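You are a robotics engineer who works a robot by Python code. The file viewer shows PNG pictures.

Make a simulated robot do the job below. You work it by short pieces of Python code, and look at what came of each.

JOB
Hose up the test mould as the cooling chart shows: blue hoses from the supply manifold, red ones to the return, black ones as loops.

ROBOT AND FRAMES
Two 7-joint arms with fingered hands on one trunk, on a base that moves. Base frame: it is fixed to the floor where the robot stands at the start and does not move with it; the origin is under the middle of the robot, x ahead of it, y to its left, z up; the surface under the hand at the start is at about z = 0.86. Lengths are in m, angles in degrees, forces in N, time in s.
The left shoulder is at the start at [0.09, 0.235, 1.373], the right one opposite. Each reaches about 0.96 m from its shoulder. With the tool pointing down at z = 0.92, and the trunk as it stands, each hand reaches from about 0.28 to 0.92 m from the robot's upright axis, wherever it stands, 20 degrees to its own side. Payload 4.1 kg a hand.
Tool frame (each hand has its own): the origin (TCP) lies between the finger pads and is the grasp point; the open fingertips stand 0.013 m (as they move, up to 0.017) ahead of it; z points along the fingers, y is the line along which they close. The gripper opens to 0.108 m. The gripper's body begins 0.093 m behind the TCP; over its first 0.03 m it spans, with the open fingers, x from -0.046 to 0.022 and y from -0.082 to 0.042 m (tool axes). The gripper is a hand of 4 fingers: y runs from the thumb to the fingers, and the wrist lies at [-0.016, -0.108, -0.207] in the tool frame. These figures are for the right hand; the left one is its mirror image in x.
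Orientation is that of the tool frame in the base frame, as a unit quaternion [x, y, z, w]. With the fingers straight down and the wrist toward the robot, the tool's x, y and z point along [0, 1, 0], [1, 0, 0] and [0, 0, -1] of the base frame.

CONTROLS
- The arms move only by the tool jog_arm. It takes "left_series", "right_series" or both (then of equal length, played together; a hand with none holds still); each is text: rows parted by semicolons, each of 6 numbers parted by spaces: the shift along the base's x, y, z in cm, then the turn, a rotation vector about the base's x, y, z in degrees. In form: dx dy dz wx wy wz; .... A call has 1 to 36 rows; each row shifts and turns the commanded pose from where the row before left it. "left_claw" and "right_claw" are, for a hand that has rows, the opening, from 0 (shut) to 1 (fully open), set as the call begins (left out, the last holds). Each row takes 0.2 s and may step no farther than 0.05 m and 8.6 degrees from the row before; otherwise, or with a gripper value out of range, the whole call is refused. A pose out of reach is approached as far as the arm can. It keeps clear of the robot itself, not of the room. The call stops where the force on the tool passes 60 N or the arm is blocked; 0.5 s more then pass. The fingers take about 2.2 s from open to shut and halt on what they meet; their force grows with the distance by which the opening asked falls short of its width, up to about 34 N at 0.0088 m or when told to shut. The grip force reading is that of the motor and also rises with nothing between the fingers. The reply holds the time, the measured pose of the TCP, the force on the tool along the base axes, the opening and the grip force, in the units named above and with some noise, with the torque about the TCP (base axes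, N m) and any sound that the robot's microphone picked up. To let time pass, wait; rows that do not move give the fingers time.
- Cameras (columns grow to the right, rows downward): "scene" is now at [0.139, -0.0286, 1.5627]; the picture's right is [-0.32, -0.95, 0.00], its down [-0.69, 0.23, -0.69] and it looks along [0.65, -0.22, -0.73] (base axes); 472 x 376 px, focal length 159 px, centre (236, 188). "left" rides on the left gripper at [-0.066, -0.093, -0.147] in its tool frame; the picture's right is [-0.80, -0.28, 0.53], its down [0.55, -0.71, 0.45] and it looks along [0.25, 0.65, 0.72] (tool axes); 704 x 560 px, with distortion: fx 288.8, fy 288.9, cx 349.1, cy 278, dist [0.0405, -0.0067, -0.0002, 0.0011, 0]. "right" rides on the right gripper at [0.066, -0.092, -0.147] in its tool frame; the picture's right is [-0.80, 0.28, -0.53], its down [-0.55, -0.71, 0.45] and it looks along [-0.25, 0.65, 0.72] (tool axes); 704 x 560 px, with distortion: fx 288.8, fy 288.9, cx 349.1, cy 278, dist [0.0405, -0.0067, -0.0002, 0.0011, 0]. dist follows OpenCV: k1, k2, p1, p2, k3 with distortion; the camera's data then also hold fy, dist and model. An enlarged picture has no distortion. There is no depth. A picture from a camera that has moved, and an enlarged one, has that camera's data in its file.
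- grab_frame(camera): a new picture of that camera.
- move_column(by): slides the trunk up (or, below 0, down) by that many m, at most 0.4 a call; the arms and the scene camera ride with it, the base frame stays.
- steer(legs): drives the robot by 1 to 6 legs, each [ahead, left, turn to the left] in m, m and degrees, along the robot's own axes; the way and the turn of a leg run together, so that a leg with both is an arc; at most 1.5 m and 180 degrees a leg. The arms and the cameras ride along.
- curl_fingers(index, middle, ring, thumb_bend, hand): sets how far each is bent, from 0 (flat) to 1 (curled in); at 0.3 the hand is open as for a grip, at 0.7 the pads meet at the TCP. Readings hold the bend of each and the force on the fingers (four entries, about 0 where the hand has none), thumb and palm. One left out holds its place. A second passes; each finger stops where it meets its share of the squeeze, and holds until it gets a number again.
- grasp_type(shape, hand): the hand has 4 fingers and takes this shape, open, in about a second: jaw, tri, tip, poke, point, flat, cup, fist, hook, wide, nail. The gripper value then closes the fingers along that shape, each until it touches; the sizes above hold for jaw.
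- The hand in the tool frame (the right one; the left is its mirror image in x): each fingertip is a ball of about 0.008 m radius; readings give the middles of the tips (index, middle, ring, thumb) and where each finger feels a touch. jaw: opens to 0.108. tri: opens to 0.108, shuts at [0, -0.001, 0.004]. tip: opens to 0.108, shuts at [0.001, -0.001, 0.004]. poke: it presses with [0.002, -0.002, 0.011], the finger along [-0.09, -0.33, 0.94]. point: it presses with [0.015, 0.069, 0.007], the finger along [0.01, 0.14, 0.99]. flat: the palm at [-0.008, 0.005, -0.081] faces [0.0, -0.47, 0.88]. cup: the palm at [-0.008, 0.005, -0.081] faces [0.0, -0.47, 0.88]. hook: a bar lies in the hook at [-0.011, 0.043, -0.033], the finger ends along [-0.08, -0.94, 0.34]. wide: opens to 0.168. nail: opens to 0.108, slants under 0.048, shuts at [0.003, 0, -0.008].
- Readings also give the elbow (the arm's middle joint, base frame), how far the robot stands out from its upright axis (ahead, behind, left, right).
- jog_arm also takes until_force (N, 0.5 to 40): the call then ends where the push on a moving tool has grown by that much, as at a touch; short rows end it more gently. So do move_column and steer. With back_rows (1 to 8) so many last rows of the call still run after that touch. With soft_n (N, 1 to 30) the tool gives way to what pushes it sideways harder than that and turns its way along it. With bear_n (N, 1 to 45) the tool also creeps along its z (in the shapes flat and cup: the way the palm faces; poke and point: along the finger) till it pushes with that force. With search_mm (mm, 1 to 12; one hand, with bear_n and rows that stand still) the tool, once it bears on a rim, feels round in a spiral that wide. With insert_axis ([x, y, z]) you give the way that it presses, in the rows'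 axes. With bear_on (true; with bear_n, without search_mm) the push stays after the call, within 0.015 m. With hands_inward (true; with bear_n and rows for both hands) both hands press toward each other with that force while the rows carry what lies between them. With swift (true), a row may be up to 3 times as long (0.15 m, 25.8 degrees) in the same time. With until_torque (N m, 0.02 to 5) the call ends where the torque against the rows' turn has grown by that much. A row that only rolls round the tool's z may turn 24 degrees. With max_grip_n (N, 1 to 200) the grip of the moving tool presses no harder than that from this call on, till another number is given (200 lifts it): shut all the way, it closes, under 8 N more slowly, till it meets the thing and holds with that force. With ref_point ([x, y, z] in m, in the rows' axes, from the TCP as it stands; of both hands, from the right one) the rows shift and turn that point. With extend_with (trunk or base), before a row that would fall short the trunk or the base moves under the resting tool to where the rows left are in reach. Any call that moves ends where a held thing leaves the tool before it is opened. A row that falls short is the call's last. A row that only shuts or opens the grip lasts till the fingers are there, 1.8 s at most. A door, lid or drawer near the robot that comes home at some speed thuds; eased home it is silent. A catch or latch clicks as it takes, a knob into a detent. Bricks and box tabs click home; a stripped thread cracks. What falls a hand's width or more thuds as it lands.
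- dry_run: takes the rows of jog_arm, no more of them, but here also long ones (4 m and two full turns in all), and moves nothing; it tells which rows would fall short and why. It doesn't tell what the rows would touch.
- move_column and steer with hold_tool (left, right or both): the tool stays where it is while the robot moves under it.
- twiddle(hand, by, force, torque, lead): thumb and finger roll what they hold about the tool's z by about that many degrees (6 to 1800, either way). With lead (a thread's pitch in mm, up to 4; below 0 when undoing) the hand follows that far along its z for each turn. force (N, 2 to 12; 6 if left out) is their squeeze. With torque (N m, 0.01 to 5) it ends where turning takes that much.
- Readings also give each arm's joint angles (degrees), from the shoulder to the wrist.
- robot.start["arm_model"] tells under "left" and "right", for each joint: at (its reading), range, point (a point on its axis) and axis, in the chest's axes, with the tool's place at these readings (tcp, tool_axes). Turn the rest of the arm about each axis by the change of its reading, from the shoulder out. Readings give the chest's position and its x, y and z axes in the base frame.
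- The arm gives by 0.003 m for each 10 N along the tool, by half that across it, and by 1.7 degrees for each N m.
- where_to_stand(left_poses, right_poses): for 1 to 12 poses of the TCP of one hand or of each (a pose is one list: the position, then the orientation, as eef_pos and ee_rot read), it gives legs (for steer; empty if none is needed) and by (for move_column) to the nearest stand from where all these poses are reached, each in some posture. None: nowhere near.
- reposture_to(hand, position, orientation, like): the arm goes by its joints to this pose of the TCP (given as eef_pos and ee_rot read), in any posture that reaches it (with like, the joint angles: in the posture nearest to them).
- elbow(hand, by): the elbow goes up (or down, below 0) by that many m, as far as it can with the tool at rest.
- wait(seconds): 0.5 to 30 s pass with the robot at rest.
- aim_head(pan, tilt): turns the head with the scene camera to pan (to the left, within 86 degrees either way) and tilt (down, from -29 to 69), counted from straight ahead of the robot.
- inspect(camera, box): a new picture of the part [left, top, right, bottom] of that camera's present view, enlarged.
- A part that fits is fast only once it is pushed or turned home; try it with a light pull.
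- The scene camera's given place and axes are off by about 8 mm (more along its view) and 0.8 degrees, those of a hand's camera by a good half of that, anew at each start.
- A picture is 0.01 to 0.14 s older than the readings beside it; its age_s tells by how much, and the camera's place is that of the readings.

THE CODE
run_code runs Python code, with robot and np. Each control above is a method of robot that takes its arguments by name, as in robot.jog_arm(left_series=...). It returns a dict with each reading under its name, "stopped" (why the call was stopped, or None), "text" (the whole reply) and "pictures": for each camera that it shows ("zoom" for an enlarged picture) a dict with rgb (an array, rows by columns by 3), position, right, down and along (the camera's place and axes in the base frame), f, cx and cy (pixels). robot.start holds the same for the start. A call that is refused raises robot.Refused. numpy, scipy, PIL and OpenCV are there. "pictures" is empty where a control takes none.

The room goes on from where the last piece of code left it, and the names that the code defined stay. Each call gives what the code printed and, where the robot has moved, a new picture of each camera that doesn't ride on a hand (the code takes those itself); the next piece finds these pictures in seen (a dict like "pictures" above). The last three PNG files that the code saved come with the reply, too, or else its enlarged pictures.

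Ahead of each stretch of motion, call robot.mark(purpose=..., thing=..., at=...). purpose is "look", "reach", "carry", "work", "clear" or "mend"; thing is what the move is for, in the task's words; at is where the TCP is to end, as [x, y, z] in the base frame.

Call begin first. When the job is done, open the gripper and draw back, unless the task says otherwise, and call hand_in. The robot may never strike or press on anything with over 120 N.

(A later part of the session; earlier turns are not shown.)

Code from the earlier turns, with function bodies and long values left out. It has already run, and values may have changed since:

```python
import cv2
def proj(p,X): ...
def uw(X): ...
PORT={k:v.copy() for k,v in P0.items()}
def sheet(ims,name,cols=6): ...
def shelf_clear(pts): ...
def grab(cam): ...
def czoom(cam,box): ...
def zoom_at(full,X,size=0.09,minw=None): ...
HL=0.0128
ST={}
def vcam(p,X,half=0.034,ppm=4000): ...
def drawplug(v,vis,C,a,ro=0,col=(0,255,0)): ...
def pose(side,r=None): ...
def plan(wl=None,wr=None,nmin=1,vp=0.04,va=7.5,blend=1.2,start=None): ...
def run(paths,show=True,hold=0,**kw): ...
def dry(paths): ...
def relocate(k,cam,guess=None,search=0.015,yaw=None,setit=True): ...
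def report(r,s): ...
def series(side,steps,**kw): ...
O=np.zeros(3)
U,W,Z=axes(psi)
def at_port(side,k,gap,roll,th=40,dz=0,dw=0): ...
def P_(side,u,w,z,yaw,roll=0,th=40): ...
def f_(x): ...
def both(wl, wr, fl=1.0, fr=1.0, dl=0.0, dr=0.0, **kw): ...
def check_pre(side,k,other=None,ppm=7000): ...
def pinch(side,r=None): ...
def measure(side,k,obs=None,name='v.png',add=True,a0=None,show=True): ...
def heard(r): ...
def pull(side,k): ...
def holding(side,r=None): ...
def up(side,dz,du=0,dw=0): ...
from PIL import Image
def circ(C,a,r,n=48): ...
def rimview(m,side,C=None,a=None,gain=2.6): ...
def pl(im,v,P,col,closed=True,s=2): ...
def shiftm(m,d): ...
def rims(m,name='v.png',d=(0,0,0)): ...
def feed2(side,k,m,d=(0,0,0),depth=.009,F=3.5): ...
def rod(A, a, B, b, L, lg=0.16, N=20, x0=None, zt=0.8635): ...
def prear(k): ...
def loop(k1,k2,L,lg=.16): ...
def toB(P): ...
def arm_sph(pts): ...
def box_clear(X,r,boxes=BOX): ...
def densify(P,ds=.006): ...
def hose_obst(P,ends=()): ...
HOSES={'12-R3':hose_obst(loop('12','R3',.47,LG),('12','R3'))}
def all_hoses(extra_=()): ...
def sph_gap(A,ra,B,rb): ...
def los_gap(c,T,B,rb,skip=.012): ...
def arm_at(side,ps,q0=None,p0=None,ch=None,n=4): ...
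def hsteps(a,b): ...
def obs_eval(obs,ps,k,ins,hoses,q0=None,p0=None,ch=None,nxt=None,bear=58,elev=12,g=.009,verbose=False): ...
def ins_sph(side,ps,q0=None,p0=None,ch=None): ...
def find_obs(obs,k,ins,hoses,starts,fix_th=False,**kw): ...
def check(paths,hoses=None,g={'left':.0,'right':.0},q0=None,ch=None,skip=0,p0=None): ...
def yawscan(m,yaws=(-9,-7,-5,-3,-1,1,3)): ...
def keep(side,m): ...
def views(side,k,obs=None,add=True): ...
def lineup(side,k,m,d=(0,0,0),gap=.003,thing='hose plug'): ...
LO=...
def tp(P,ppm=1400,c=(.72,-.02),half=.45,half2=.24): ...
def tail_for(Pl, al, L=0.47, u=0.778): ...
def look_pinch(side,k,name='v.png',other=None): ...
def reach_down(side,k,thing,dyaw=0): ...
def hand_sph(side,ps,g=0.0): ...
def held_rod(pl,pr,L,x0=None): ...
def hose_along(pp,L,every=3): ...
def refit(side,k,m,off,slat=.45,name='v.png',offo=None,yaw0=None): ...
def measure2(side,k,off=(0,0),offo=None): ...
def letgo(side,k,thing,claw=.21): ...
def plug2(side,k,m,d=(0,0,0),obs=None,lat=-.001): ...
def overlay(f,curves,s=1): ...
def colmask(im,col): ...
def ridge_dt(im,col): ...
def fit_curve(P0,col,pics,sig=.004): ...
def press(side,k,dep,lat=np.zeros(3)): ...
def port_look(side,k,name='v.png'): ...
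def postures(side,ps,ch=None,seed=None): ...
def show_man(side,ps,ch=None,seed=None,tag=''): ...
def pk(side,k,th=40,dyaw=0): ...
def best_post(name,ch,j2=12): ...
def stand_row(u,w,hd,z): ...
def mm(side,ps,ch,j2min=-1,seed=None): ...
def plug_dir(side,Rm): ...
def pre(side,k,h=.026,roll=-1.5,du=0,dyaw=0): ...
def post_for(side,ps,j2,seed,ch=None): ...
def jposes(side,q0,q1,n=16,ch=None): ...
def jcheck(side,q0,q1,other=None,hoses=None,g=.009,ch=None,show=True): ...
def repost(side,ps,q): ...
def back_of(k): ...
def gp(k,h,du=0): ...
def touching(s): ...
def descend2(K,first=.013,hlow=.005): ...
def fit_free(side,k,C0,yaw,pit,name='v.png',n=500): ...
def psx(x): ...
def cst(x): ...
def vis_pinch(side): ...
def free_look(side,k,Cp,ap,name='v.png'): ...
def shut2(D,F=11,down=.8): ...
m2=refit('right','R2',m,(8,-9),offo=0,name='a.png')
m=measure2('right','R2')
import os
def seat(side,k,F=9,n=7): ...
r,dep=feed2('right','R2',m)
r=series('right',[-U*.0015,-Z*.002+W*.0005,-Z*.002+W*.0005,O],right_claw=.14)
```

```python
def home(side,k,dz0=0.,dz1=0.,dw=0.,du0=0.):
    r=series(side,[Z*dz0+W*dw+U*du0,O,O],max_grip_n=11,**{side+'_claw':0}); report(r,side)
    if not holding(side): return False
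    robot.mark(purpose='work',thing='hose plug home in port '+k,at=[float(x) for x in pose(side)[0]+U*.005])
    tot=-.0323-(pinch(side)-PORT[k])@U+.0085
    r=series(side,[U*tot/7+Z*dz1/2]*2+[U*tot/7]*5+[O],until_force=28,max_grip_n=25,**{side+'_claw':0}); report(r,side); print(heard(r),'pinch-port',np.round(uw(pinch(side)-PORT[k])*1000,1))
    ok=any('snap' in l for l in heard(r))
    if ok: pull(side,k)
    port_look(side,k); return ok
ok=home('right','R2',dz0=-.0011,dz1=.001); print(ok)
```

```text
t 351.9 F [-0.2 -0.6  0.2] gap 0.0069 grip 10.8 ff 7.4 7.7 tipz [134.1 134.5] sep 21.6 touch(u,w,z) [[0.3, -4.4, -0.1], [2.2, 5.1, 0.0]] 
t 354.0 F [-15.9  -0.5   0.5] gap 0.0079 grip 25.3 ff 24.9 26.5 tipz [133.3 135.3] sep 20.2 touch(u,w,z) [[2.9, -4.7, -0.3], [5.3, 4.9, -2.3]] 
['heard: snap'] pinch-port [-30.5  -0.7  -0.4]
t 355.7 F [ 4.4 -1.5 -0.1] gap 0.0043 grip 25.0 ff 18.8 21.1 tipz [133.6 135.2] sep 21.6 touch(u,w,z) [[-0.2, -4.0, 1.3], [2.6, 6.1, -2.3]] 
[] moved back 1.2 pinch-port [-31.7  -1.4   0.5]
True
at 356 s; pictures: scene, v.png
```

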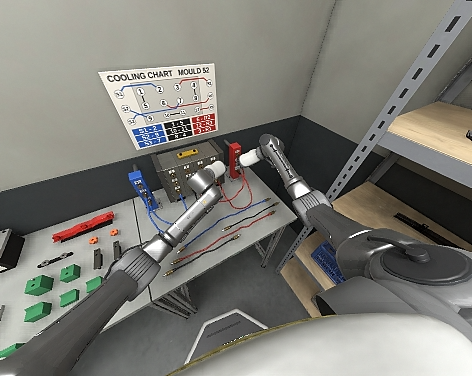

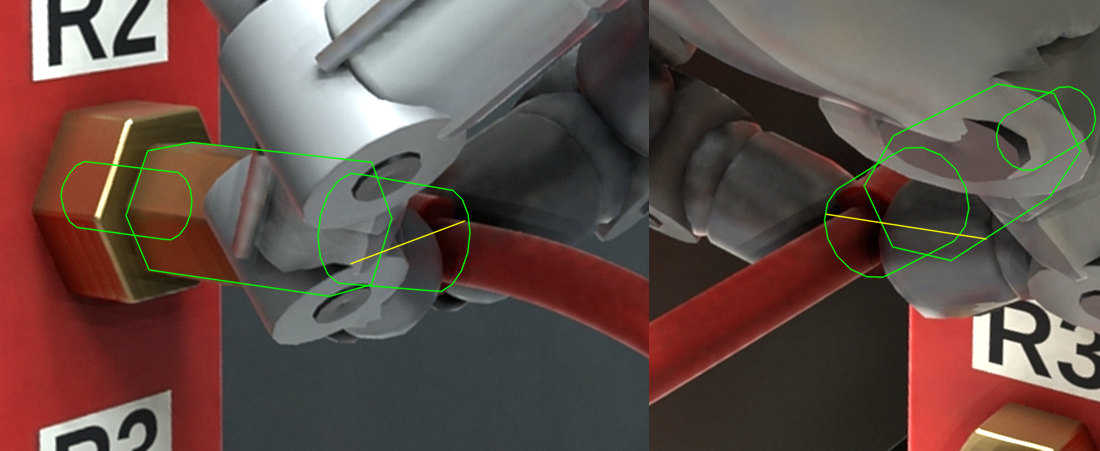

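```python
HOSES['6-R2']=hose_obst(LO['6-R2'],('6','R2')); HOLD={'left':False,'right':False}; TH={'left':24,'right':40}
for k in ('H4L','H4R'): v1=relocate(k,'scene',search=.008)
gl=pre('left','H4L',h=.022,dyaw=-5); gr=pre('right','H4R',h=.022)
for s,k,dy in (('left','H4L',-5),('right','H4R',0)):
    X,r_=hand_sph(s,pre(s,k,h=.009,dyaw=dy),.008); H=all_hoses(); d=(np.linalg.norm(X[:,None]-H[0][None],axis=2)-r_[:,None]-H[1]).min(1); print(k,np.round(np.sort(d)[:3],3),np.argsort(d)[:3])
cl=uw(gp('H4L',0)); cr=uw(gp('H4R',0))
wl=[P_('left',.82,-.06,1.05,20,-8,40),P_('left',.68,.10,1.0,70,-2,28),P_('left',cl[0]-.015,cl[1],.92,98,-1.5,24),gl]
wr=[up('right',.035,du=-.008),P_('right',.80,-.315,1.03,-40,0),P_('right',.70,-.34,.96,-85,-1),P_('right',cr[0]-.003,cr[1],.915,-94,-1.5),gr]
pp=both(wl,wr,vp=.04,va=7.5); Q=check(pp,g={'left':.008,'right':.009},skip=3); dry(pp)
Image.fromarray(czoom('scene',[130,150,290,277])['rgb']).save('s.png')
```

```text
H4L scene [0.647  0.1361 0.8674] 104.91534146977406 0.986
H4R scene [ 0.6882 -0.3642  0.8674] -93.1593511839988 0.975
H4L [-0.008  0.011  0.013] [2 1 5]
H4R [0.007 0.014 0.025] [3 4 2]
17 rows {'l box': (0.025, 0), 'l tab': (0.027, 17), 'l -err': (-0.0, 17), 'l marg': (11.992, 16), 'r box': (0.017, 0), 'r tab': (0.022, 17), 'r -err': (-0.0, 17), 'r marg': (19.64, 17), 'shelf': (0.04, 2), 'arms': (0.044, 0), 'l hose': (0.001, 17), 'r hose': (0.013, 17)}
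{'left': [6, -11, -38, 89, -50, -96, 46], 'right': [9, -3, 3, 91, -35, -54, -14]}
['every row is in reach']
at 356 s; pictures: scene, s.png
```

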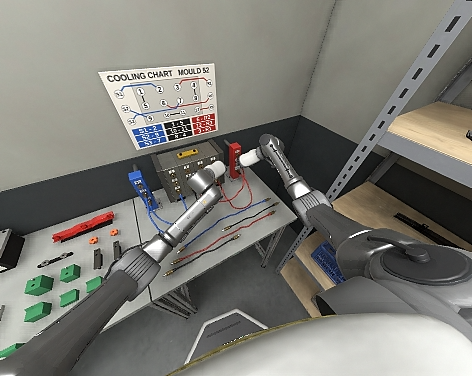

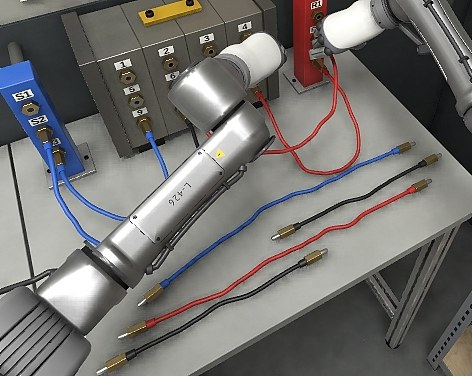

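```python
letgo('right','R2','red hose plug',claw=.20)
wr[0]=up('right',.035,du=-.008); pp=both(wl,wr,vp=.04,va=7.5)
robot.mark(purpose='reach',thing='blue hose, both plugs',at=[float(x) for x in pre('left','H4L',h=.009,dyaw=-5)[0]])
r=run(pp,left_claw=.19,right_claw=.20,max_grip_n=11,hold=1)
ims=check_pre('left','H4L')+check_pre('right','H4R'); sheet(ims,'v.png',2)
```

```text
t 356.9 F [ 0.4 -0.2 -0.1] gap 0.0227 grip 0.0 ff 0.0 0.0 tipz [134.1 137. ] sep 39.4 touch(u,w,z) [None, None] 
t 361.1 stopped None ["left joints allow a turn about the tool's z of: [280.0, -20.0]", "right joints allow a turn about the tool's z of: [150.0, -240.0]"]
  left uwz [0.6524 0.1247 0.8757] F [ 0.6  0.9 -0.4] gap 0.0198 grip 0.1 q [  14    1  -52   93  -34 -108   58] elb [0.38  0.314 0.998]
  right uwz [ 0.6887 -0.3494  0.8761] F [ 0.  -0.2  0. ] gap 0.0231 grip 0.1 q [  8  14 -15  92 -29 -62   5] elb [ 0.248 -0.202  0.995]
H4L left None None 0
[ 0.0245  3.5349 21.9132]
H4R right [ 0.6914 -0.358   0.8674] -70.52716003275611 -0.21
[-1.1841 -0.73   21.2945]
at 361 s; pictures: scene, v.png
```

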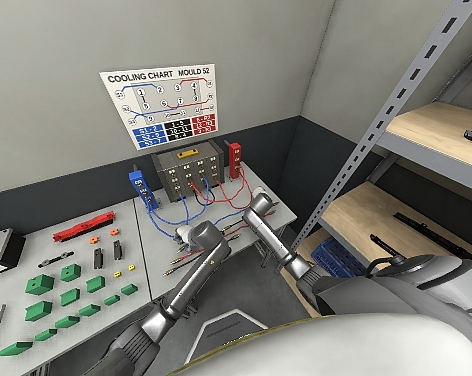

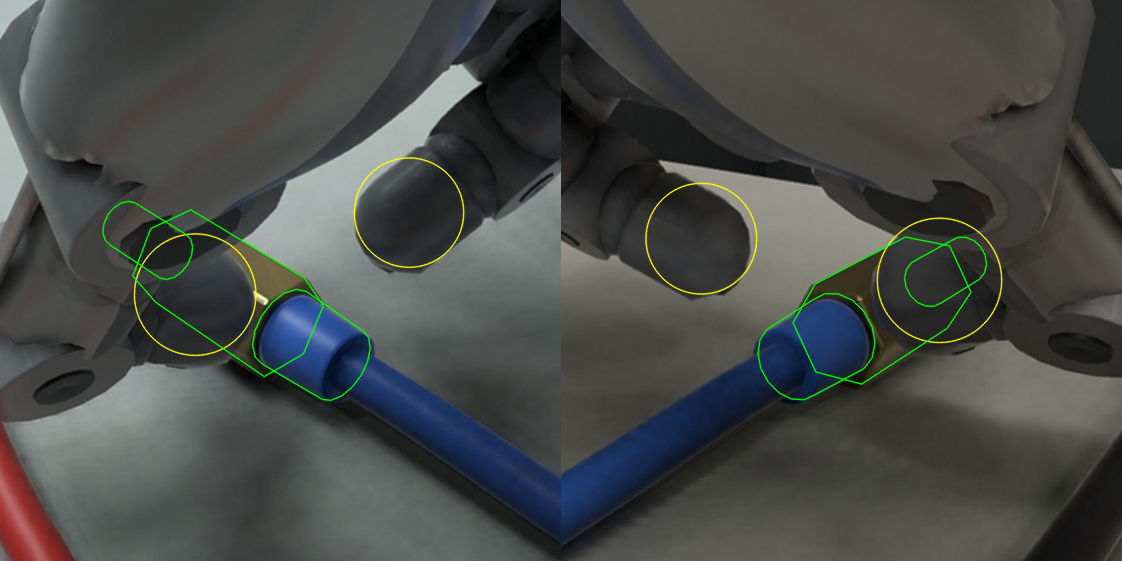

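```python
def back_of(k): s='left' if k[-1]=='L' else 'right'; return .0215-(40-TH[s])*.00005
descend2({'left':'H4L','right':'H4R'})
VS=look_pinch('left','H4L','a.png'); VS=look_pinch('right','H4R','v.png')
```

```text
stopped in row 6 (left hand): the force on the tool changed by as much as was asked; the commanded pose now lies on the row's line, as far along as the tool got
t 362.7 F [1.4 0.3 0.9] gap 0.0202 grip 0.1 ff 0.6 0.0 tipz [ 9.3 10.3] sep 37.2 touch(u,w,z) [[-2.7, 0.1, -9.3], None] stopped in row 6 (left hand): the force on the tool changed by as much as was asked; the commanded pose now lies on the row's line, as far along as the tool got
t 362.7 F [-0.5  0.4  1.7] gap 0.0222 grip 0.1 ff 1.0 0.1 tipz [8.2 9.8] sep 39.4 touch(u,w,z) [[-3.2, -2.2, -7.8], None] stopped in row 6 (left hand): the force on the tool changed by as much as was asked; the commanded pose now lies on the row's line, as far along as the tool got
tips mid vs aim: along -0.8 left 1.4 up 9.6
tips mid vs aim: along 1.0 left 0.5 up 8.8
at 363 s; pictures: scene, a.png, v.png
```

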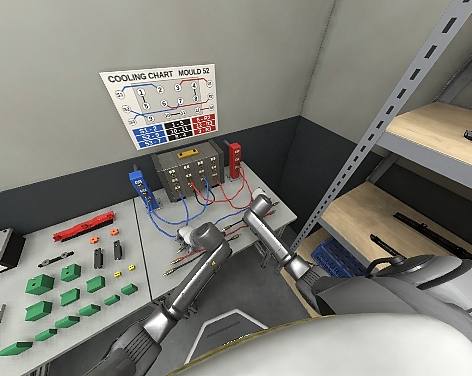

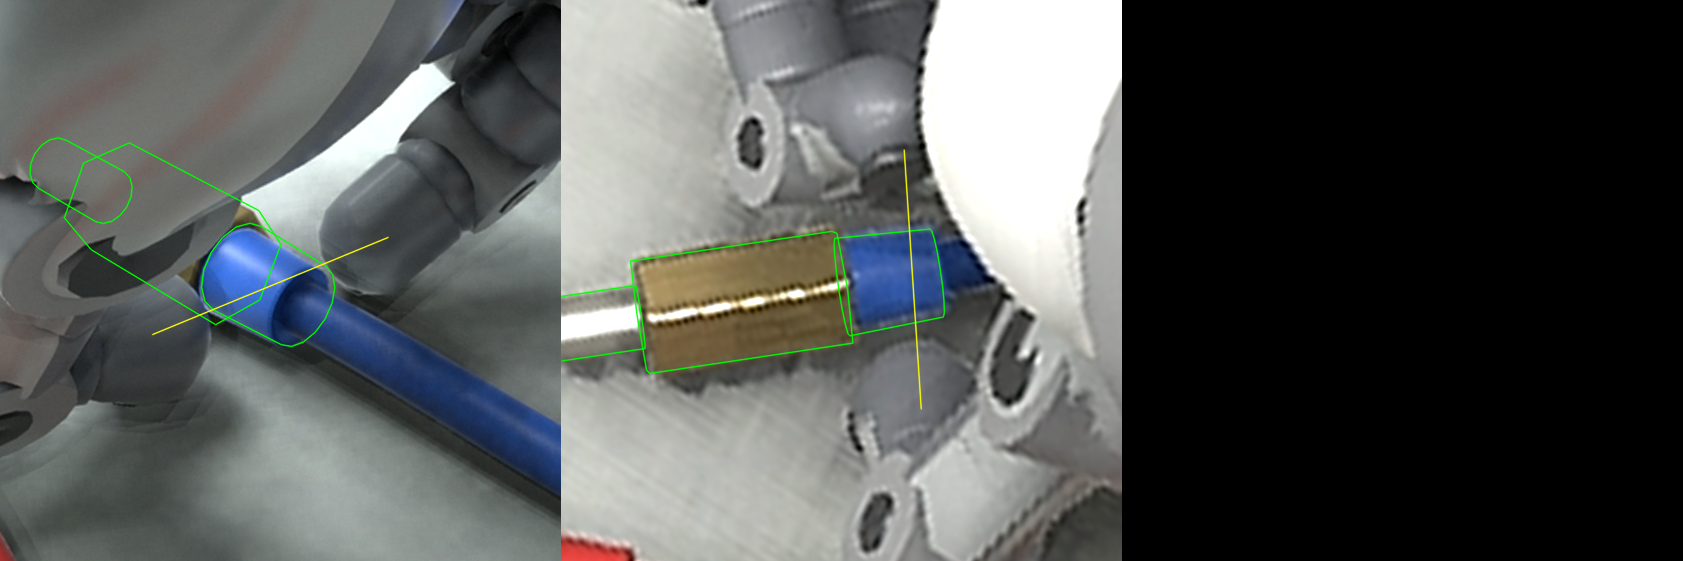

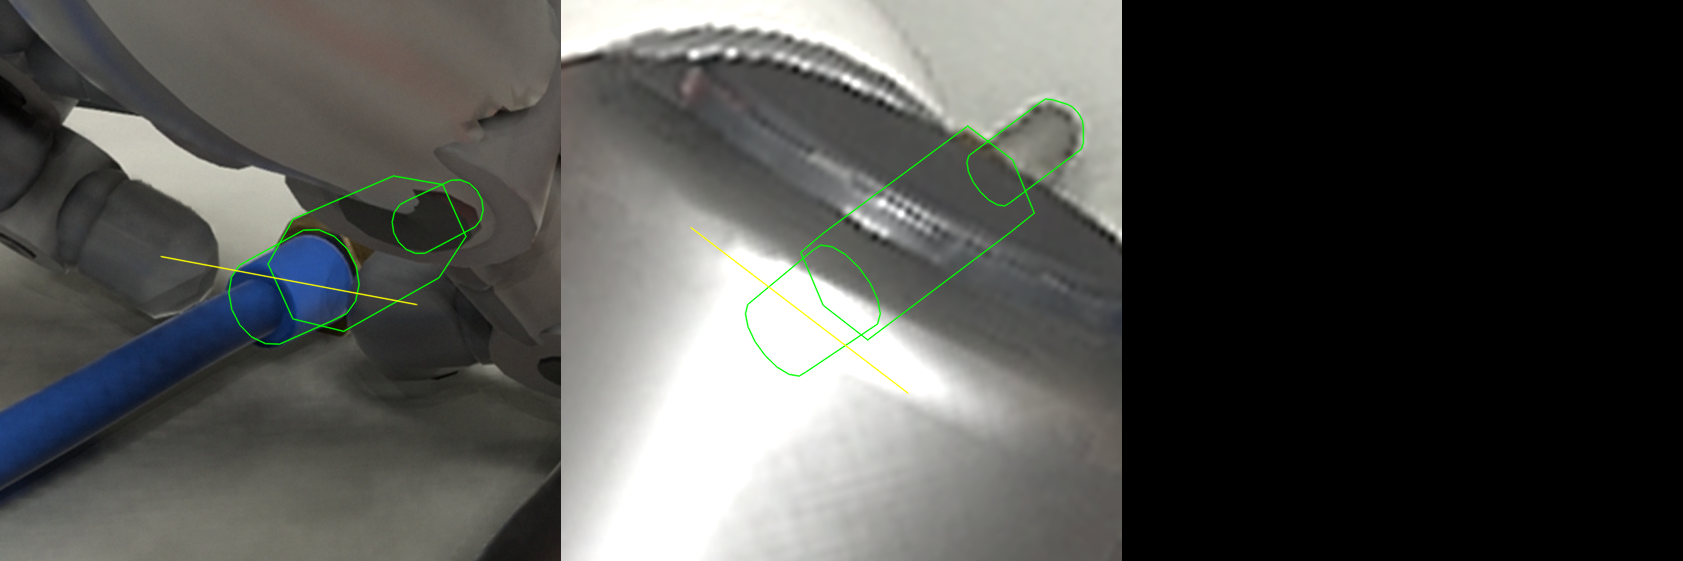

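```python
r=shut2({'left':('H4L',.3,-1.0),'right':('H4R',-.4,0)},down=.6)
gS1=at_port('left','S1',.008,0,th=TH['left'],dz=.003); g2=at_port('right','2',.008,2,th=TH['right'],dz=.003)
ins=ins_sph('left',gS1,q0=[30,45,-48,105,36,-42,-30.],p0=gS1)
pm=P_('right',.84,.01,1.06,-10,-4,46); qm=post_for('right',pm,25,[50,25,-60,90,10,-40,0.]); print(np.round(qm))
Hh=held_rod(gS1,pm,.47)
oR=find_obs('right','S1',ins,all_hoses([hose_obst(Hh[2:-4])]),[(.84,.0,1.05,-10,-4,48)],elev=5,bear=54,q0=qm,p0=pm,nxt=g2)
```

```text
t 364.0 F [0.5 0.1 3. ] gap 0.0053 grip 11.5 ff 8.5 9.7 tipz [ 9.4 10.9] sep 20.6 touch(u,w,z) [[-3.4, -0.3, -1.7], [5.2, 3.7, -5.0]] 
holding True
t 364.0 F [ 0.8 -0.3  2.8] gap 0.0074 grip 10.9 ff 6.6 6.5 tipz [8.4 9.8] sep 21.7 touch(u,w,z) [[-4.0, -1.4, -2.3], [4.1, -3.2, -2.9]] 
holding True
[ 38.  25. -44. 104.  34. -50. -42.]
[  0.842   0.007   1.058 -10.485  -4.652  45.934]
cost 3.1 px 21 bear 50 elev 8 D 0.35 | box 0.022 hose 0.053 other 0.082 shelf 0.086 los 0.050 0.039 | err 0.000 marg 41 steps 2.0 q [ 38  25 -43 103  34 -50 -42]
at 364 s; pictures: scene
```

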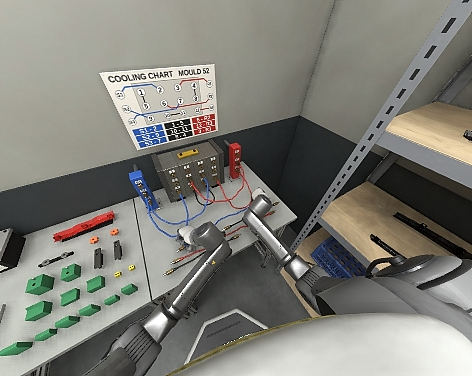

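```python
wl=[up('left',.025,du=-.008,dw=-.004),P_('left',.625,.115,.99,88,0,24),P_('left',.70,.17,1.09,50,0,24),P_('left',.82,.197,1.075,8,0,24),gS1]
wr=[up('right',.025,du=-.008,dw=.006),P_('right',.65,-.27,.99,-86,-1),P_('right',.70,-.13,1.085,-60,-2),P_('right',.80,-.02,1.08,-24,-4,44),oR]
pp=both(wl,wr,vp=.028,va=6); Q=check(pp,skip=3); hose_along(pp,.47,3); dry(pp)
check(plan(wr=[g2],start={'right':oR}),q0=Q,p0={'left':gS1})
```

```text
23 rows {'l box': (0.008, 23), 'l tab': (0.015, 0), 'l -err': (-0.005, 5), 'l marg': (0.0, 4), 'r box': (0.022, 23), 'r tab': (0.01, 0), 'r -err': (-0.0, 23), 'r marg': (19.15, 13), 'shelf': (0.129, 23), 'arms': (0.082, 23), 'l hose': (0.042, 23), 'r hose': (0.038, 3)}
{'left': [32, 32, -20, 106, 55, -77, -46], 'right': [34, 17, -34, 103, 34, -57, -52]}
0 span 0.453 mid [ 0.727 -0.109  0.863] minz 0.863 box 0.181 hoses -0.001 hands 0.041 0.034
3 span 0.424 mid [ 0.716 -0.095  0.863] minz 0.863 box 0.192 hoses -0.004 hands 0.040 0.038
6 span 0.388 mid [ 0.619 -0.073  0.876] minz 0.876 box 0.243 hoses 0.074 hands 0.040 0.041
9 span 0.351 mid [ 0.584 -0.031  0.921] minz 0.921 box 0.237 hoses 0.103 hands 0.039 0.039
12 span 0.314 mid [0.572 0.015 0.974] minz 0.974 box 0.229 hoses 0.131 hands 0.039 0.037
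15 span 0.273 mid [0.587 0.05  0.992] minz 0.992 box 0.193 hoses 0.127 hands 0.039 0.035
18 span 0.234 mid [0.62  0.081 0.993] minz 0.993 box 0.150 hoses 0.104 hands 0.040 0.036
21 span 0.202 mid [0.664 0.109 0.98 ] minz 0.980 box 0.101 hoses 0.072 hands 0.041 0.037
23 span 0.192 mid [0.683 0.115 0.969] minz 0.969 box 0.080 hoses 0.052 hands 0.041 0.038
['every row is in reach']
2 rows {'r box': (0.008, 2), 'r tab': (0.19, 2), 'r -err': (-0.0, 2), 'r marg': (40.299, 0), 'r hose': (0.042, 2), 'shelf': (0.092, 2), 'arms': (0.082, 0)}
{'right': [42, 24, -36, 97, 53, -61, -63]}
at 364 s; pictures: scene
```

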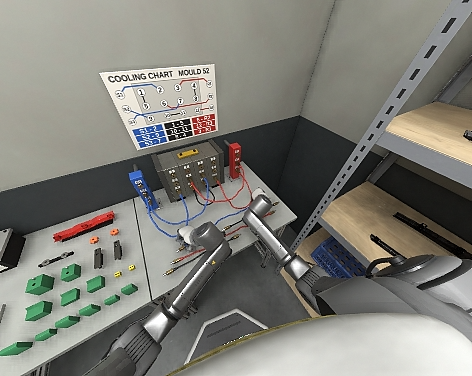

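```python
wl=[P_('left',.643,.113,.893,97,-1,24),P_('left',.628,.108,.965,74,0,24),P_('left',.70,.165,1.085,42,0,24),P_('left',.82,.197,1.075,8,0,24),gS1]
wr=[up('right',.025,du=-.012,dw=.004),P_('right',.645,-.30,.97,-82,-1),P_('right',.70,-.14,1.085,-58,-2),P_('right',.80,-.02,1.08,-24,-4,44),oR]
pp=both(wl,wr,vp=.028,va=6); Q=check(pp,skip=3); hose_along(pp,.47,3)
robot.mark(purpose='carry',thing='blue hose to S1 and port 2',at=[float(x) for x in gS1[0]])
r=run(pp,hold=2); report(r,'left'); report(r,'right')
if holding('left'): m=measure('left','S1',show=False); rims(m)
```

```text
22 rows {'l box': (0.008, 22), 'l tab': (0.015, 0), 'l -err': (-0.0, 22), 'l marg': (6.601, 5), 'r box': (0.022, 22), 'r tab': (0.01, 0), 'r -err': (-0.0, 22), 'r marg': (17.969, 12), 'shelf': (0.12, 22), 'arms': (0.082, 22), 'l hose': (0.042, 3), 'r hose': (0.046, 3)}
{'left': [34, 38, -26, 107, 58, -71, -42], 'right': [34, 19, -36, 103, 34, -55, -50]}
0 span 0.453 mid [ 0.727 -0.109  0.863] minz 0.863 box 0.181 hoses -0.001 hands 0.041 0.034
3 span 0.429 mid [ 0.71  -0.103  0.863] minz 0.863 box 0.198 hoses -0.001 hands 0.040 0.037
6 span 0.385 mid [ 0.585 -0.091  0.869] minz 0.869 box 0.243 hoses 0.091 hands 0.040 0.040
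9 span 0.346 mid [ 0.566 -0.045  0.923] minz 0.923 box 0.234 hoses 0.108 hands 0.040 0.037
12 span 0.310 mid [0.566 0.008 0.98 ] minz 0.980 box 0.227 hoses 0.135 hands 0.040 0.036
15 span 0.267 mid [0.591 0.05  0.994] minz 0.994 box 0.188 hoses 0.123 hands 0.040 0.036
18 span 0.223 mid [0.631 0.089 0.992] minz 0.992 box 0.137 hoses 0.096 hands 0.040 0.036
21 span 0.196 mid [0.677 0.113 0.973] minz 0.973 box 0.087 hoses 0.060 hands 0.041 0.038
22 span 0.192 mid [0.683 0.115 0.969] minz 0.969 box 0.080 hoses 0.052 hands 0.041 0.038
t 369.9 stopped None ["left joints allow a turn about the tool's z of: [220.0, -100.0]", "right joints allow a turn about the tool's z of: [40.0, -250.0]"]
  left uwz [0.8588 0.2006 1.0443] F [0.2 0.3 0.3] gap 0.002 grip 4.8 q [ 33  38 -26 108  57 -71 -41] elb [0.54  0.517 1.129]
  right uwz [0.8498 0.0048 1.0522] F [ 0.   0.6 -0.1] gap 0.0034 grip 5.4 q [ 34  20 -36 104  34 -56 -49] elb [ 0.409 -0.238  1.076]
t 369.9 F [ 0.   0.2 -0.4] gap 0.002 grip 4.8 ff 5.1 5.1 tipz [189.6 190.8] sep 20.6 touch(u,w,z) [[1.2, 5.6, -2.2], [2.6, -5.1, -1.6]] 
t 369.9 F [ 0.2  0.1 -0.6] gap 0.0034 grip 5.4 ff 5.0 5.1 tipz [195.3 195.3] sep 21.7 touch(u,w,z) [[-0.0, -4.8, -0.9], [2.2, 5.1, -0.8]] 
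ports ['3'] 0.1 ['3', '5', 'S1'] 0.4 | in hand [-0.7 -1.5 -4.   1.8  3.5] score 44 | tip-port [-9.5 -0.3 -0.9] yaw -1.9 pitch 3.3 | pinch vs reading [-0.9 -2.  -1.7]
at 370 s; pictures: scene, v.png
```

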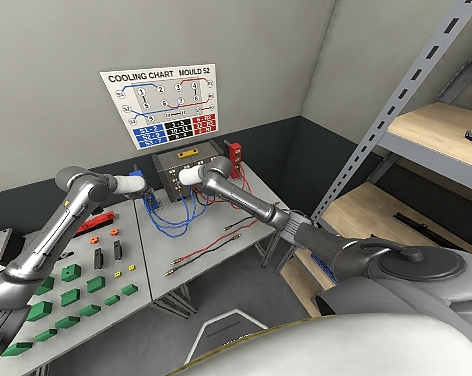

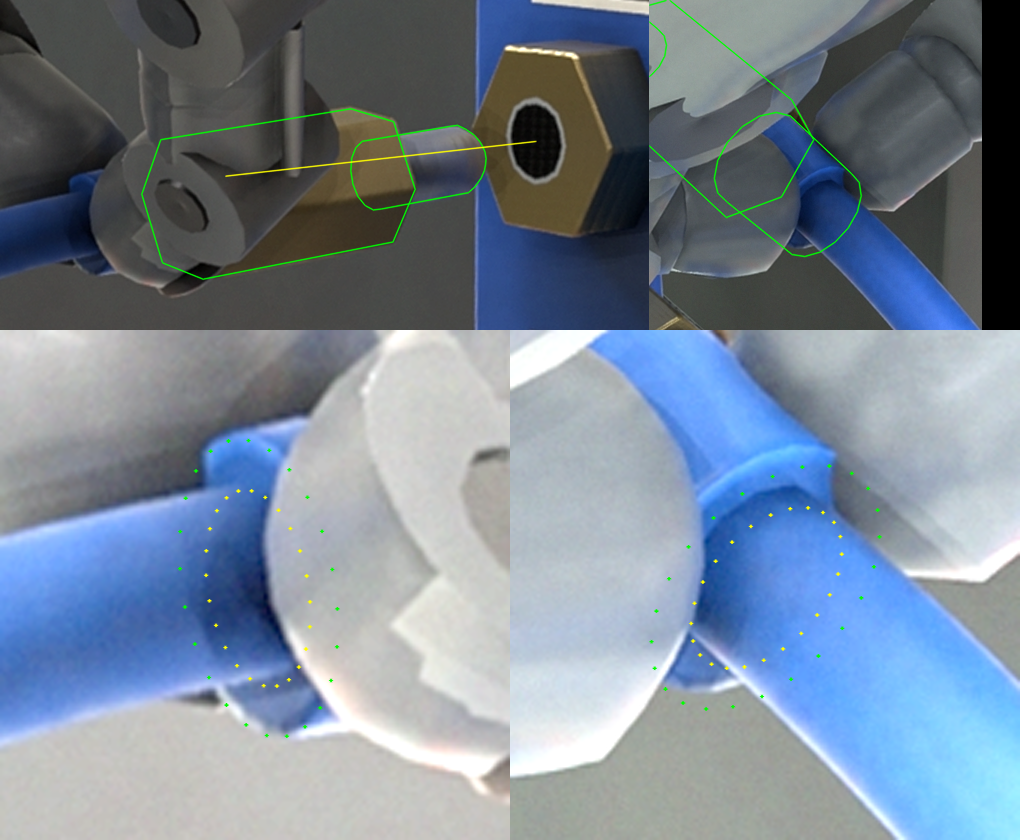

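```python
def landmark(side,m,ks,name='a.png'):
    own=m['own']; ims=[]
    for k in ks:
        X=PORT[k]-U*.015; z_=zoom_at(grab(side),X,size=.09)
        if z_ is None: continue
        z_=dict(z_); fo=grab(side)
        # carry the zoom's turn against the full view over to the fitted pose
        Mf=np.stack([fo['right'],fo['down'],fo['along']],1); Mz=np.stack([z_['right'],z_['down'],z_['along']],1); Mo=np.stack([own['right'],own['down'],own['along']],1)
        Mn=Mo@Mf.T@Mz; z_['right'],z_['down'],z_['along']=Mn.T; z_['position']=own['position']
        v=vcam(z_,X,.03,9000); vis=np.clip(v['rgb']*1.6,0,255).astype(np.uint8); drawplug(v,vis,PORT[k]-U*HL,U); cv2.polylines(vis,[(proj(v,circ(PORT[k],U,.0115,12))*16).astype(np.int32)],True,(255,255,0),1,cv2.LINE_AA,4); ims.append(vis)
    sheet(ims,name,3)
m2=refit('left','S1',m,(-18,-20),offo=5,name='b.png'); yawscan(m2,(-6,-4,-2,0,2))
landmark('left',m,['S2','S3','9'])
print(np.round([uw(grab('left')['position'])*1000 for i in range(6)],1),np.round(uw(m['own']['position'])*1000,1))
```

```text
fit in hand [-0.2 -1.9 -4.   1.6  3.3] score 44 | tip-port [-9.   0.4 -1.1] yaw -1.6 pitch 3.1
[(-6, np.float64(41.5)), (-4, np.float64(43.8)), (-2, np.float64(45.1)), (0, np.float64(42.7)), (2, np.float64(40.4))]
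[[ 738.9  293.1 1156.7]
 [ 738.9  293.1 1156.7]
 [ 738.9  293.1 1156.7]
 [ 738.9  293.1 1156.7]
 [ 738.9  293.1 1156.7]
 [ 738.9  293.1 1156.7]] [ 737.9  292.7 1156.5]
at 370 s; pictures: b.png, a.png
```

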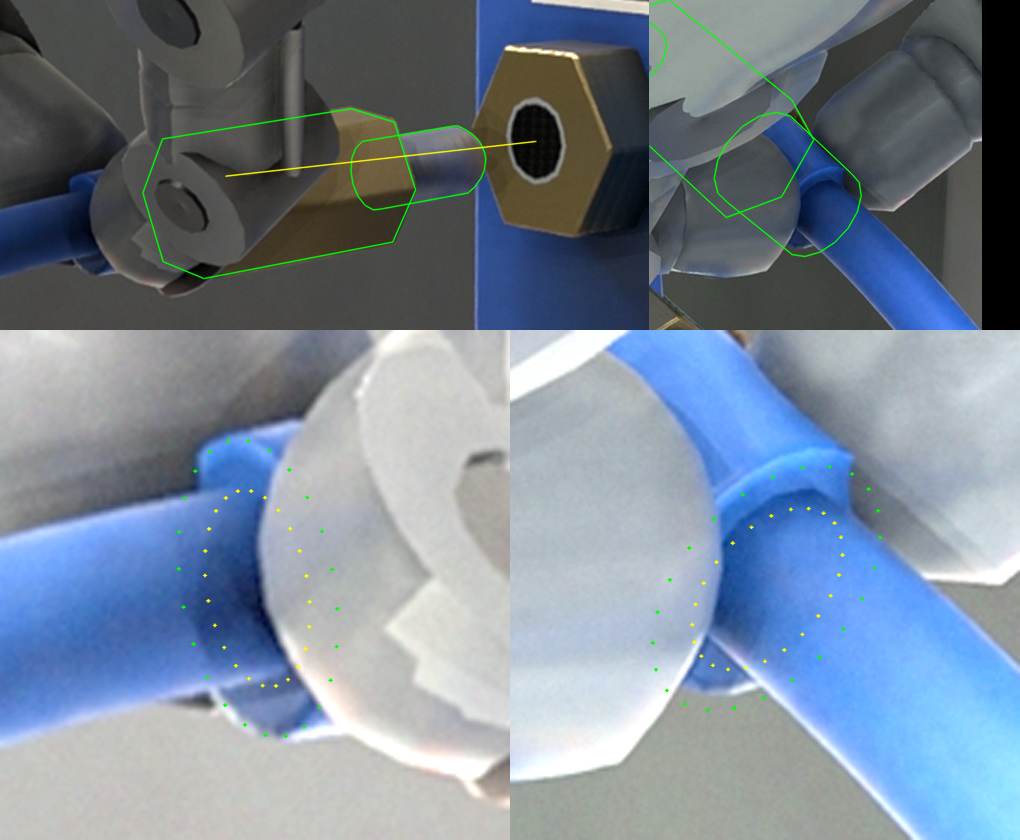

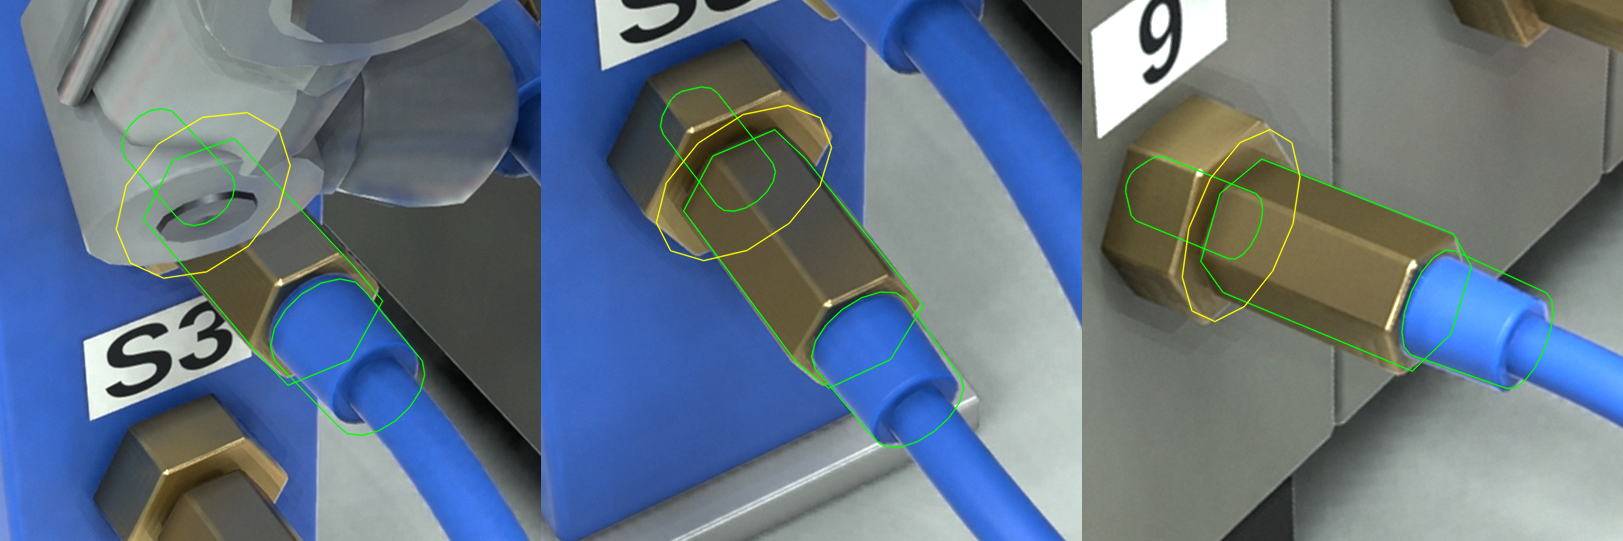

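```python
keep('left',m2); r=lineup('left','S1',m2,d=(-.25,-.35,0),thing='blue hose plug'); m=measure2('left','S1'); landmark('left',m,['S2','S3'])
```

```text
t 370.6 F [-0.4  0.7 -1.1] gap 0.002 grip 5.1 ff 5.1 5.3 tipz [193.2 194.3] sep 20.6 touch(u,w,z) [[0.3, 4.6, -1.4], [2.8, -5.1, -1.6]] 
ports ['2', '3', '5'] 0.3 ['3', '5', 'S1'] 0.5 | pinch vs reading [-1.9 -2.4 -1.4]
slide (np.float64(0.5), np.float64(0.0))
fit in hand [ 0.1 -1.6 -4.3  1.6  3.6] score 41 | tip-port [-3.6 -2.2 -0.2] yaw -0.1 pitch 0.2
at 371 s; pictures: scene, v.png, a.png
```

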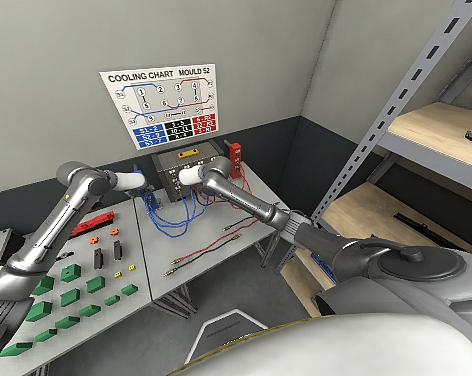

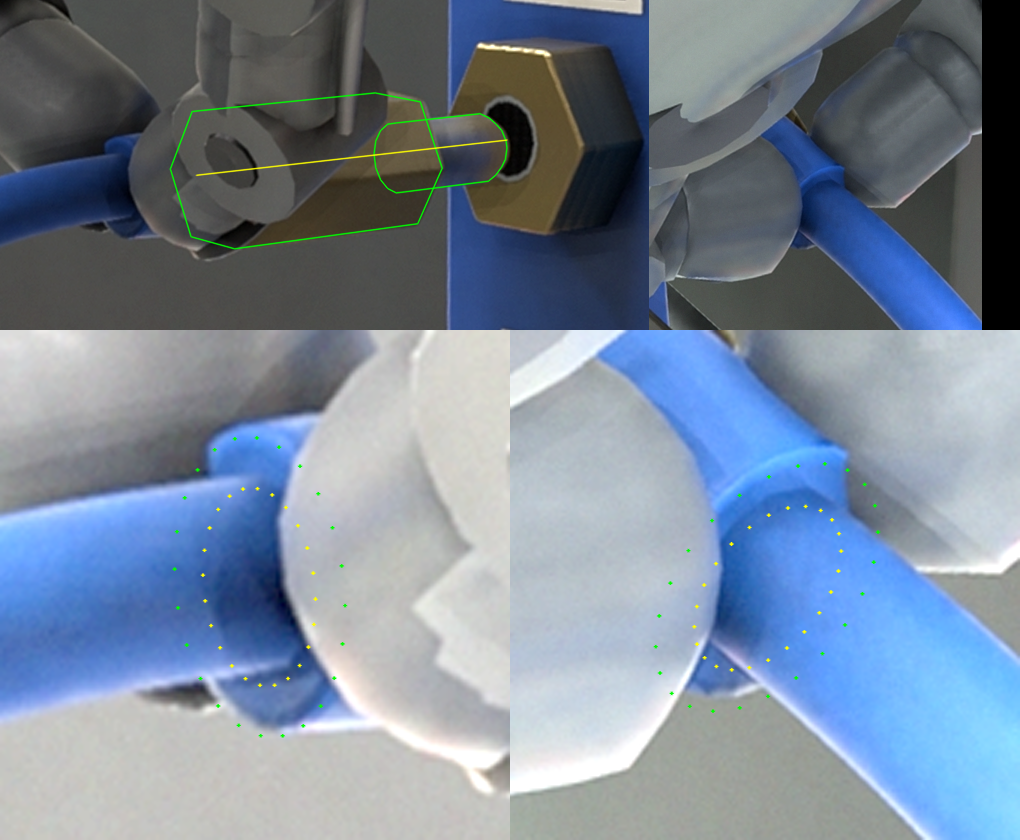

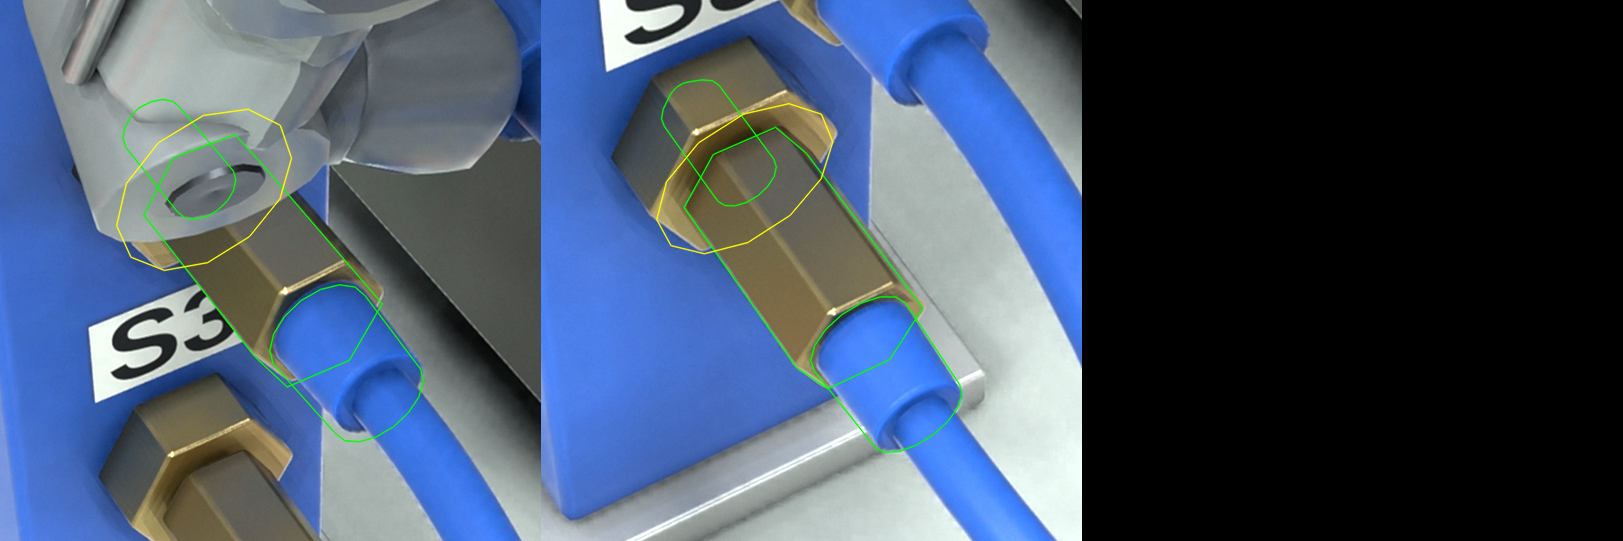

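```python
r,dep=feed2('left','S1',m,(.35,.65,0))
if dep>.0042 and holding('left'): r=seat('left','S1')
port_look('left','S1')
```

```text
t 372.7 F [ 0.1  0.8 -1. ] gap 0.002 grip 7.5 ff 6.5 8.0 tipz [193.6 194.6] sep 20.6 touch(u,w,z) [[0.5, 5.9, -1.5], [3.8, -5.2, -3.0]] stopped in row 7 (left hand): the force on the tool changed by as much as was asked; the commanded pose now lies on the row's line, as far along as the tool got
depth mm 5.6 []
t 374.8 F [-3.7  0.4 -1.1] gap 0.0026 grip 11.1 ff 9.7 11.8 tipz [192.8 193.8] sep 20.6 touch(u,w,z) [[0.0, 4.8, -0.7], [4.1, -5.0, -4.0]] stopped in row 7 (left hand): the force on the tool changed by as much as was asked; the commanded pose now lies on the row's line, as far along as the tool got
[] pinch-port [-36.6   1.4   4.9]
at 375 s; pictures: scene, v.png
```

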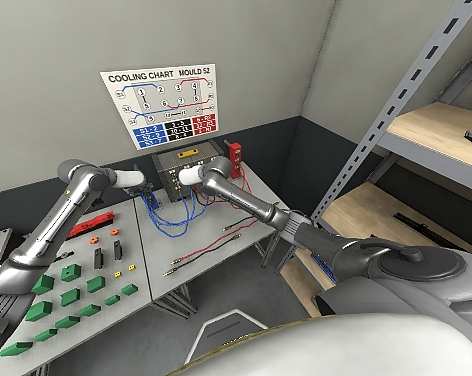

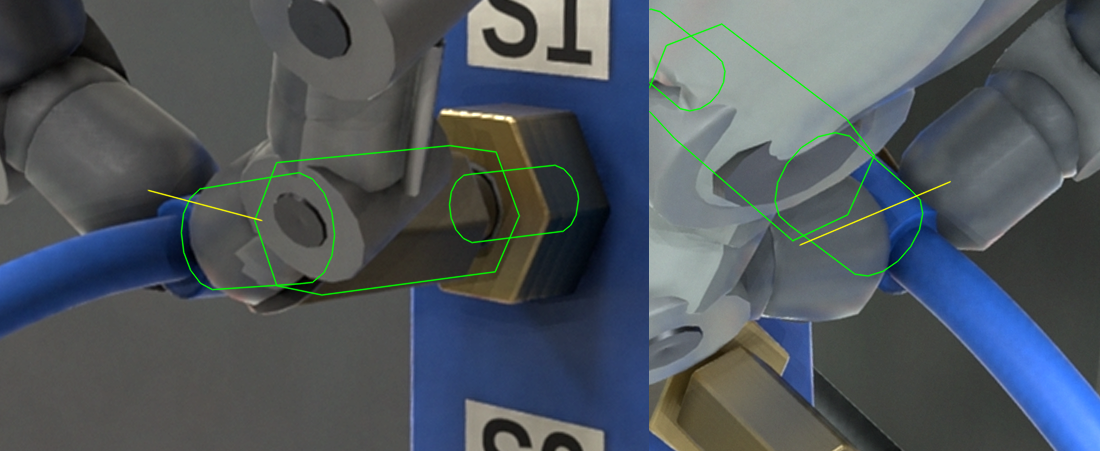

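```python
def home2(side,k,dz=0.):
    tot=-.0323-(pinch(side)-PORT[k])@U+.0075+np.array(ST.get(side+'_mean force',ST[side+'_force']))@U*.0004; n=int(np.ceil(tot/.002))
    r=series(side,[U*tot/n+Z*dz/2]*2+[U*tot/n]*(n-2)+[O],until_force=26,max_grip_n=22,**{side+'_claw':0}); report(r,side); print('tot %.1f'%(tot*1000),heard(r),'pinch-port',np.round(uw(pinch(side)-PORT[k])*1000,1))
    ok=any('snap' in l for l in heard(r))
    if ok: pull(side,k)
    port_look(side,k); return ok
ok=home2('left','S1',.0005); print(ok)
```

```text
t 376.9 F [-14.9   3.5  -0.7] gap 0.0035 grip 21.7 ff 19.2 29.6 tipz [193.5 194.4] sep 19.1 touch(u,w,z) [[2.4, 3.6, -2.5], [5.2, -4.2, -3.0]] 
tot 10.4 ['heard: snap'] pinch-port [-30.7   1.    5.5]
t 378.6 F [ 7.4  0.3 -1.2] gap 0.0002 grip 22.0 ff 18.1 19.6 tipz [192.5 193.3] sep 19.1 touch(u,w,z) [[2.7, 3.8, -3.7], [5.0, -5.9, -3.9]] 
[] moved back 2.2 pinch-port [-32.9   0.7   4.4]
True
at 379 s; pictures: scene, v.png
```

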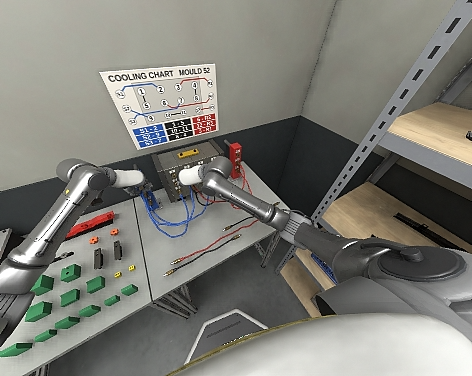

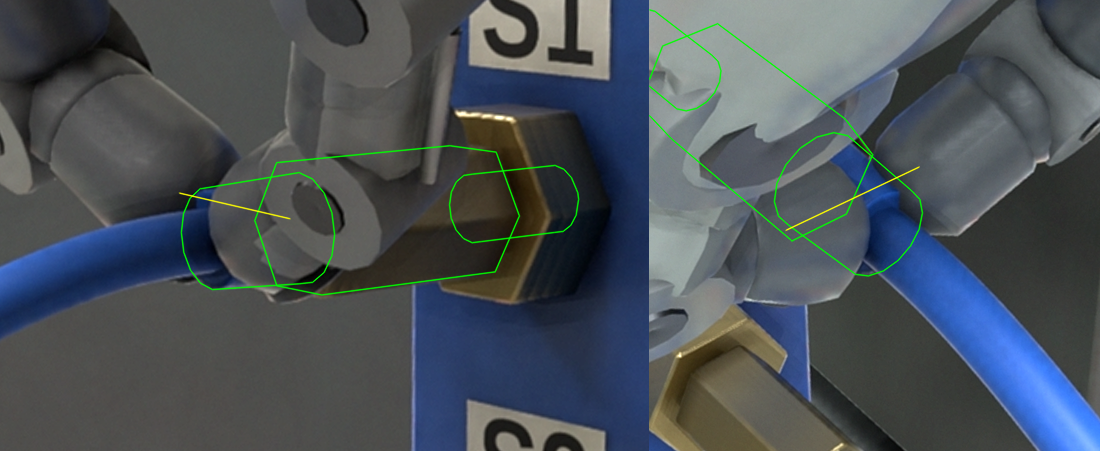

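```python
HOLD={'left':False,'right':'p'}
g2=at_port('right','2',.008,-2,th=TH['right'],dz=.003); ins=ins_sph('right',g2); q_,e_,pts_=arm_at('right',g2); print(np.round(q_),shelf_clear(pts_))
Hh=held_rod('S1',g2,.47); hz=all_hoses([hose_obst(Hh[:-3],('S1',))])
oL=find_obs('left','2',ins,hz,[(.87,.14,1.07,5,-10,45),(.87,.13,1.04,10,-5,45)],elev=7,bear=53)
```

```text
[ 42.  26. -37.  97.  57. -57. -63.] 0.07892210002156587
[  0.875   0.134   1.055   9.014 -13.357  37.696]
cost 1.7 px 21 bear 53 elev 11 D 0.30 | box 0.022 hose 0.012 other 0.043 shelf 1.000 los 0.050 0.059 | err 0.000 marg 36 steps 3.1 q [ 27  26 -27 108  31 -54 -34]
[ 0.878  0.134  1.059  7.73  -9.793 41.446]
cost 1.8 px 22 bear 53 elev 11 D 0.30 | box 0.022 hose 0.012 other 0.043 shelf 1.000 los 0.050 0.059 | err 0.000 marg 36 steps 3.2 q [ 28  27 -29 108  27 -55 -35]
at 379 s; pictures: none, as the robot has not moved
```

```python
oL=P_('left',.876,.137,1.060,8.5,-11,40)
letgo('left','S1','blue hose plug')
wl=[up('left',.035,du=-.008),P_('left',.872,.15,1.088,6,-7,34),oL]; wr=[g2]
pp=both(wl,wr,fl=1,fr=.5,dr=.0,vp=.022,va=6); Q=check(pp,all_hoses([hose_obst(Hh[:10],('S1',))]),g={'left':.009,'right':0},skip=3)
robot.mark(purpose='carry',thing='blue hose plug to port 2',at=[float(x) for x in g2[0]])
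r=run(pp,hold=2); report(r,'right')
if holding('right'): m=measure('right','2',show=False); rims(m)
```

```text
t 379.8 F [ 0.3 -0.1 -0.3] gap 0.0243 grip 0.0 ff 0.0 0.1 tipz [193.1 196.2] sep 39.9 touch(u,w,z) [None, None] 
8 rows {'l box': (0.006, 0), 'l tab': (0.199, 0), 'l -err': (-0.0, 8), 'l marg': (34.54, 6), 'r box': (0.008, 5), 'r tab': (0.193, 5), 'r -err': (-0.0, 8), 'r marg': (40.514, 0), 'shelf': (0.08, 5), 'arms': (0.046, 8), 'l hose': (0.01, 8), 'r hose': (0.042, 5)}
{'left': [28, 27, -29, 108, 29, -55, -34], 'right': [42, 26, -37, 97, 58, -57, -63]}
t 381.9 stopped None ["left joints allow a turn about the tool's z of: [250.0, -50.0]", "right joints allow a turn about the tool's z of: [60.0, -230.0]"]
  left uwz [0.884  0.1368 1.0544] F [ 0.3  0.7 -0.5] gap 0.0236 grip 0.1 q [ 27  28 -29 109  29 -55 -33] elb [0.506 0.467 1.072]
  right uwz [ 0.8617 -0.0152  1.046 ] F [ 0.4  0.1 -0.5] gap 0.0028 grip 5.2 q [ 42  26 -37  98  57 -57 -62] elb [ 0.441 -0.278  1.128]
t 381.9 F [ 0.2 -0.1 -0.1] gap 0.0028 grip 5.2 ff 4.4 4.7 tipz [189.3 190.3] sep 21.7 touch(u,w,z) [[1.1, -4.4, -0.5], [1.2, 6.3, -1.0]] 
ports ['3'] 0.0 ['1', '2', '5', '8'] 0.4 | in hand [-0.  -0.2 -4.2  1.9 -0.1] score 50 | tip-port [-7.5  2.  -3.4] yaw 2.0 pitch -0.0 | pinch vs reading [-0.3  0.5 -1.4]
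at 382 s; pictures: scene, v.png
```

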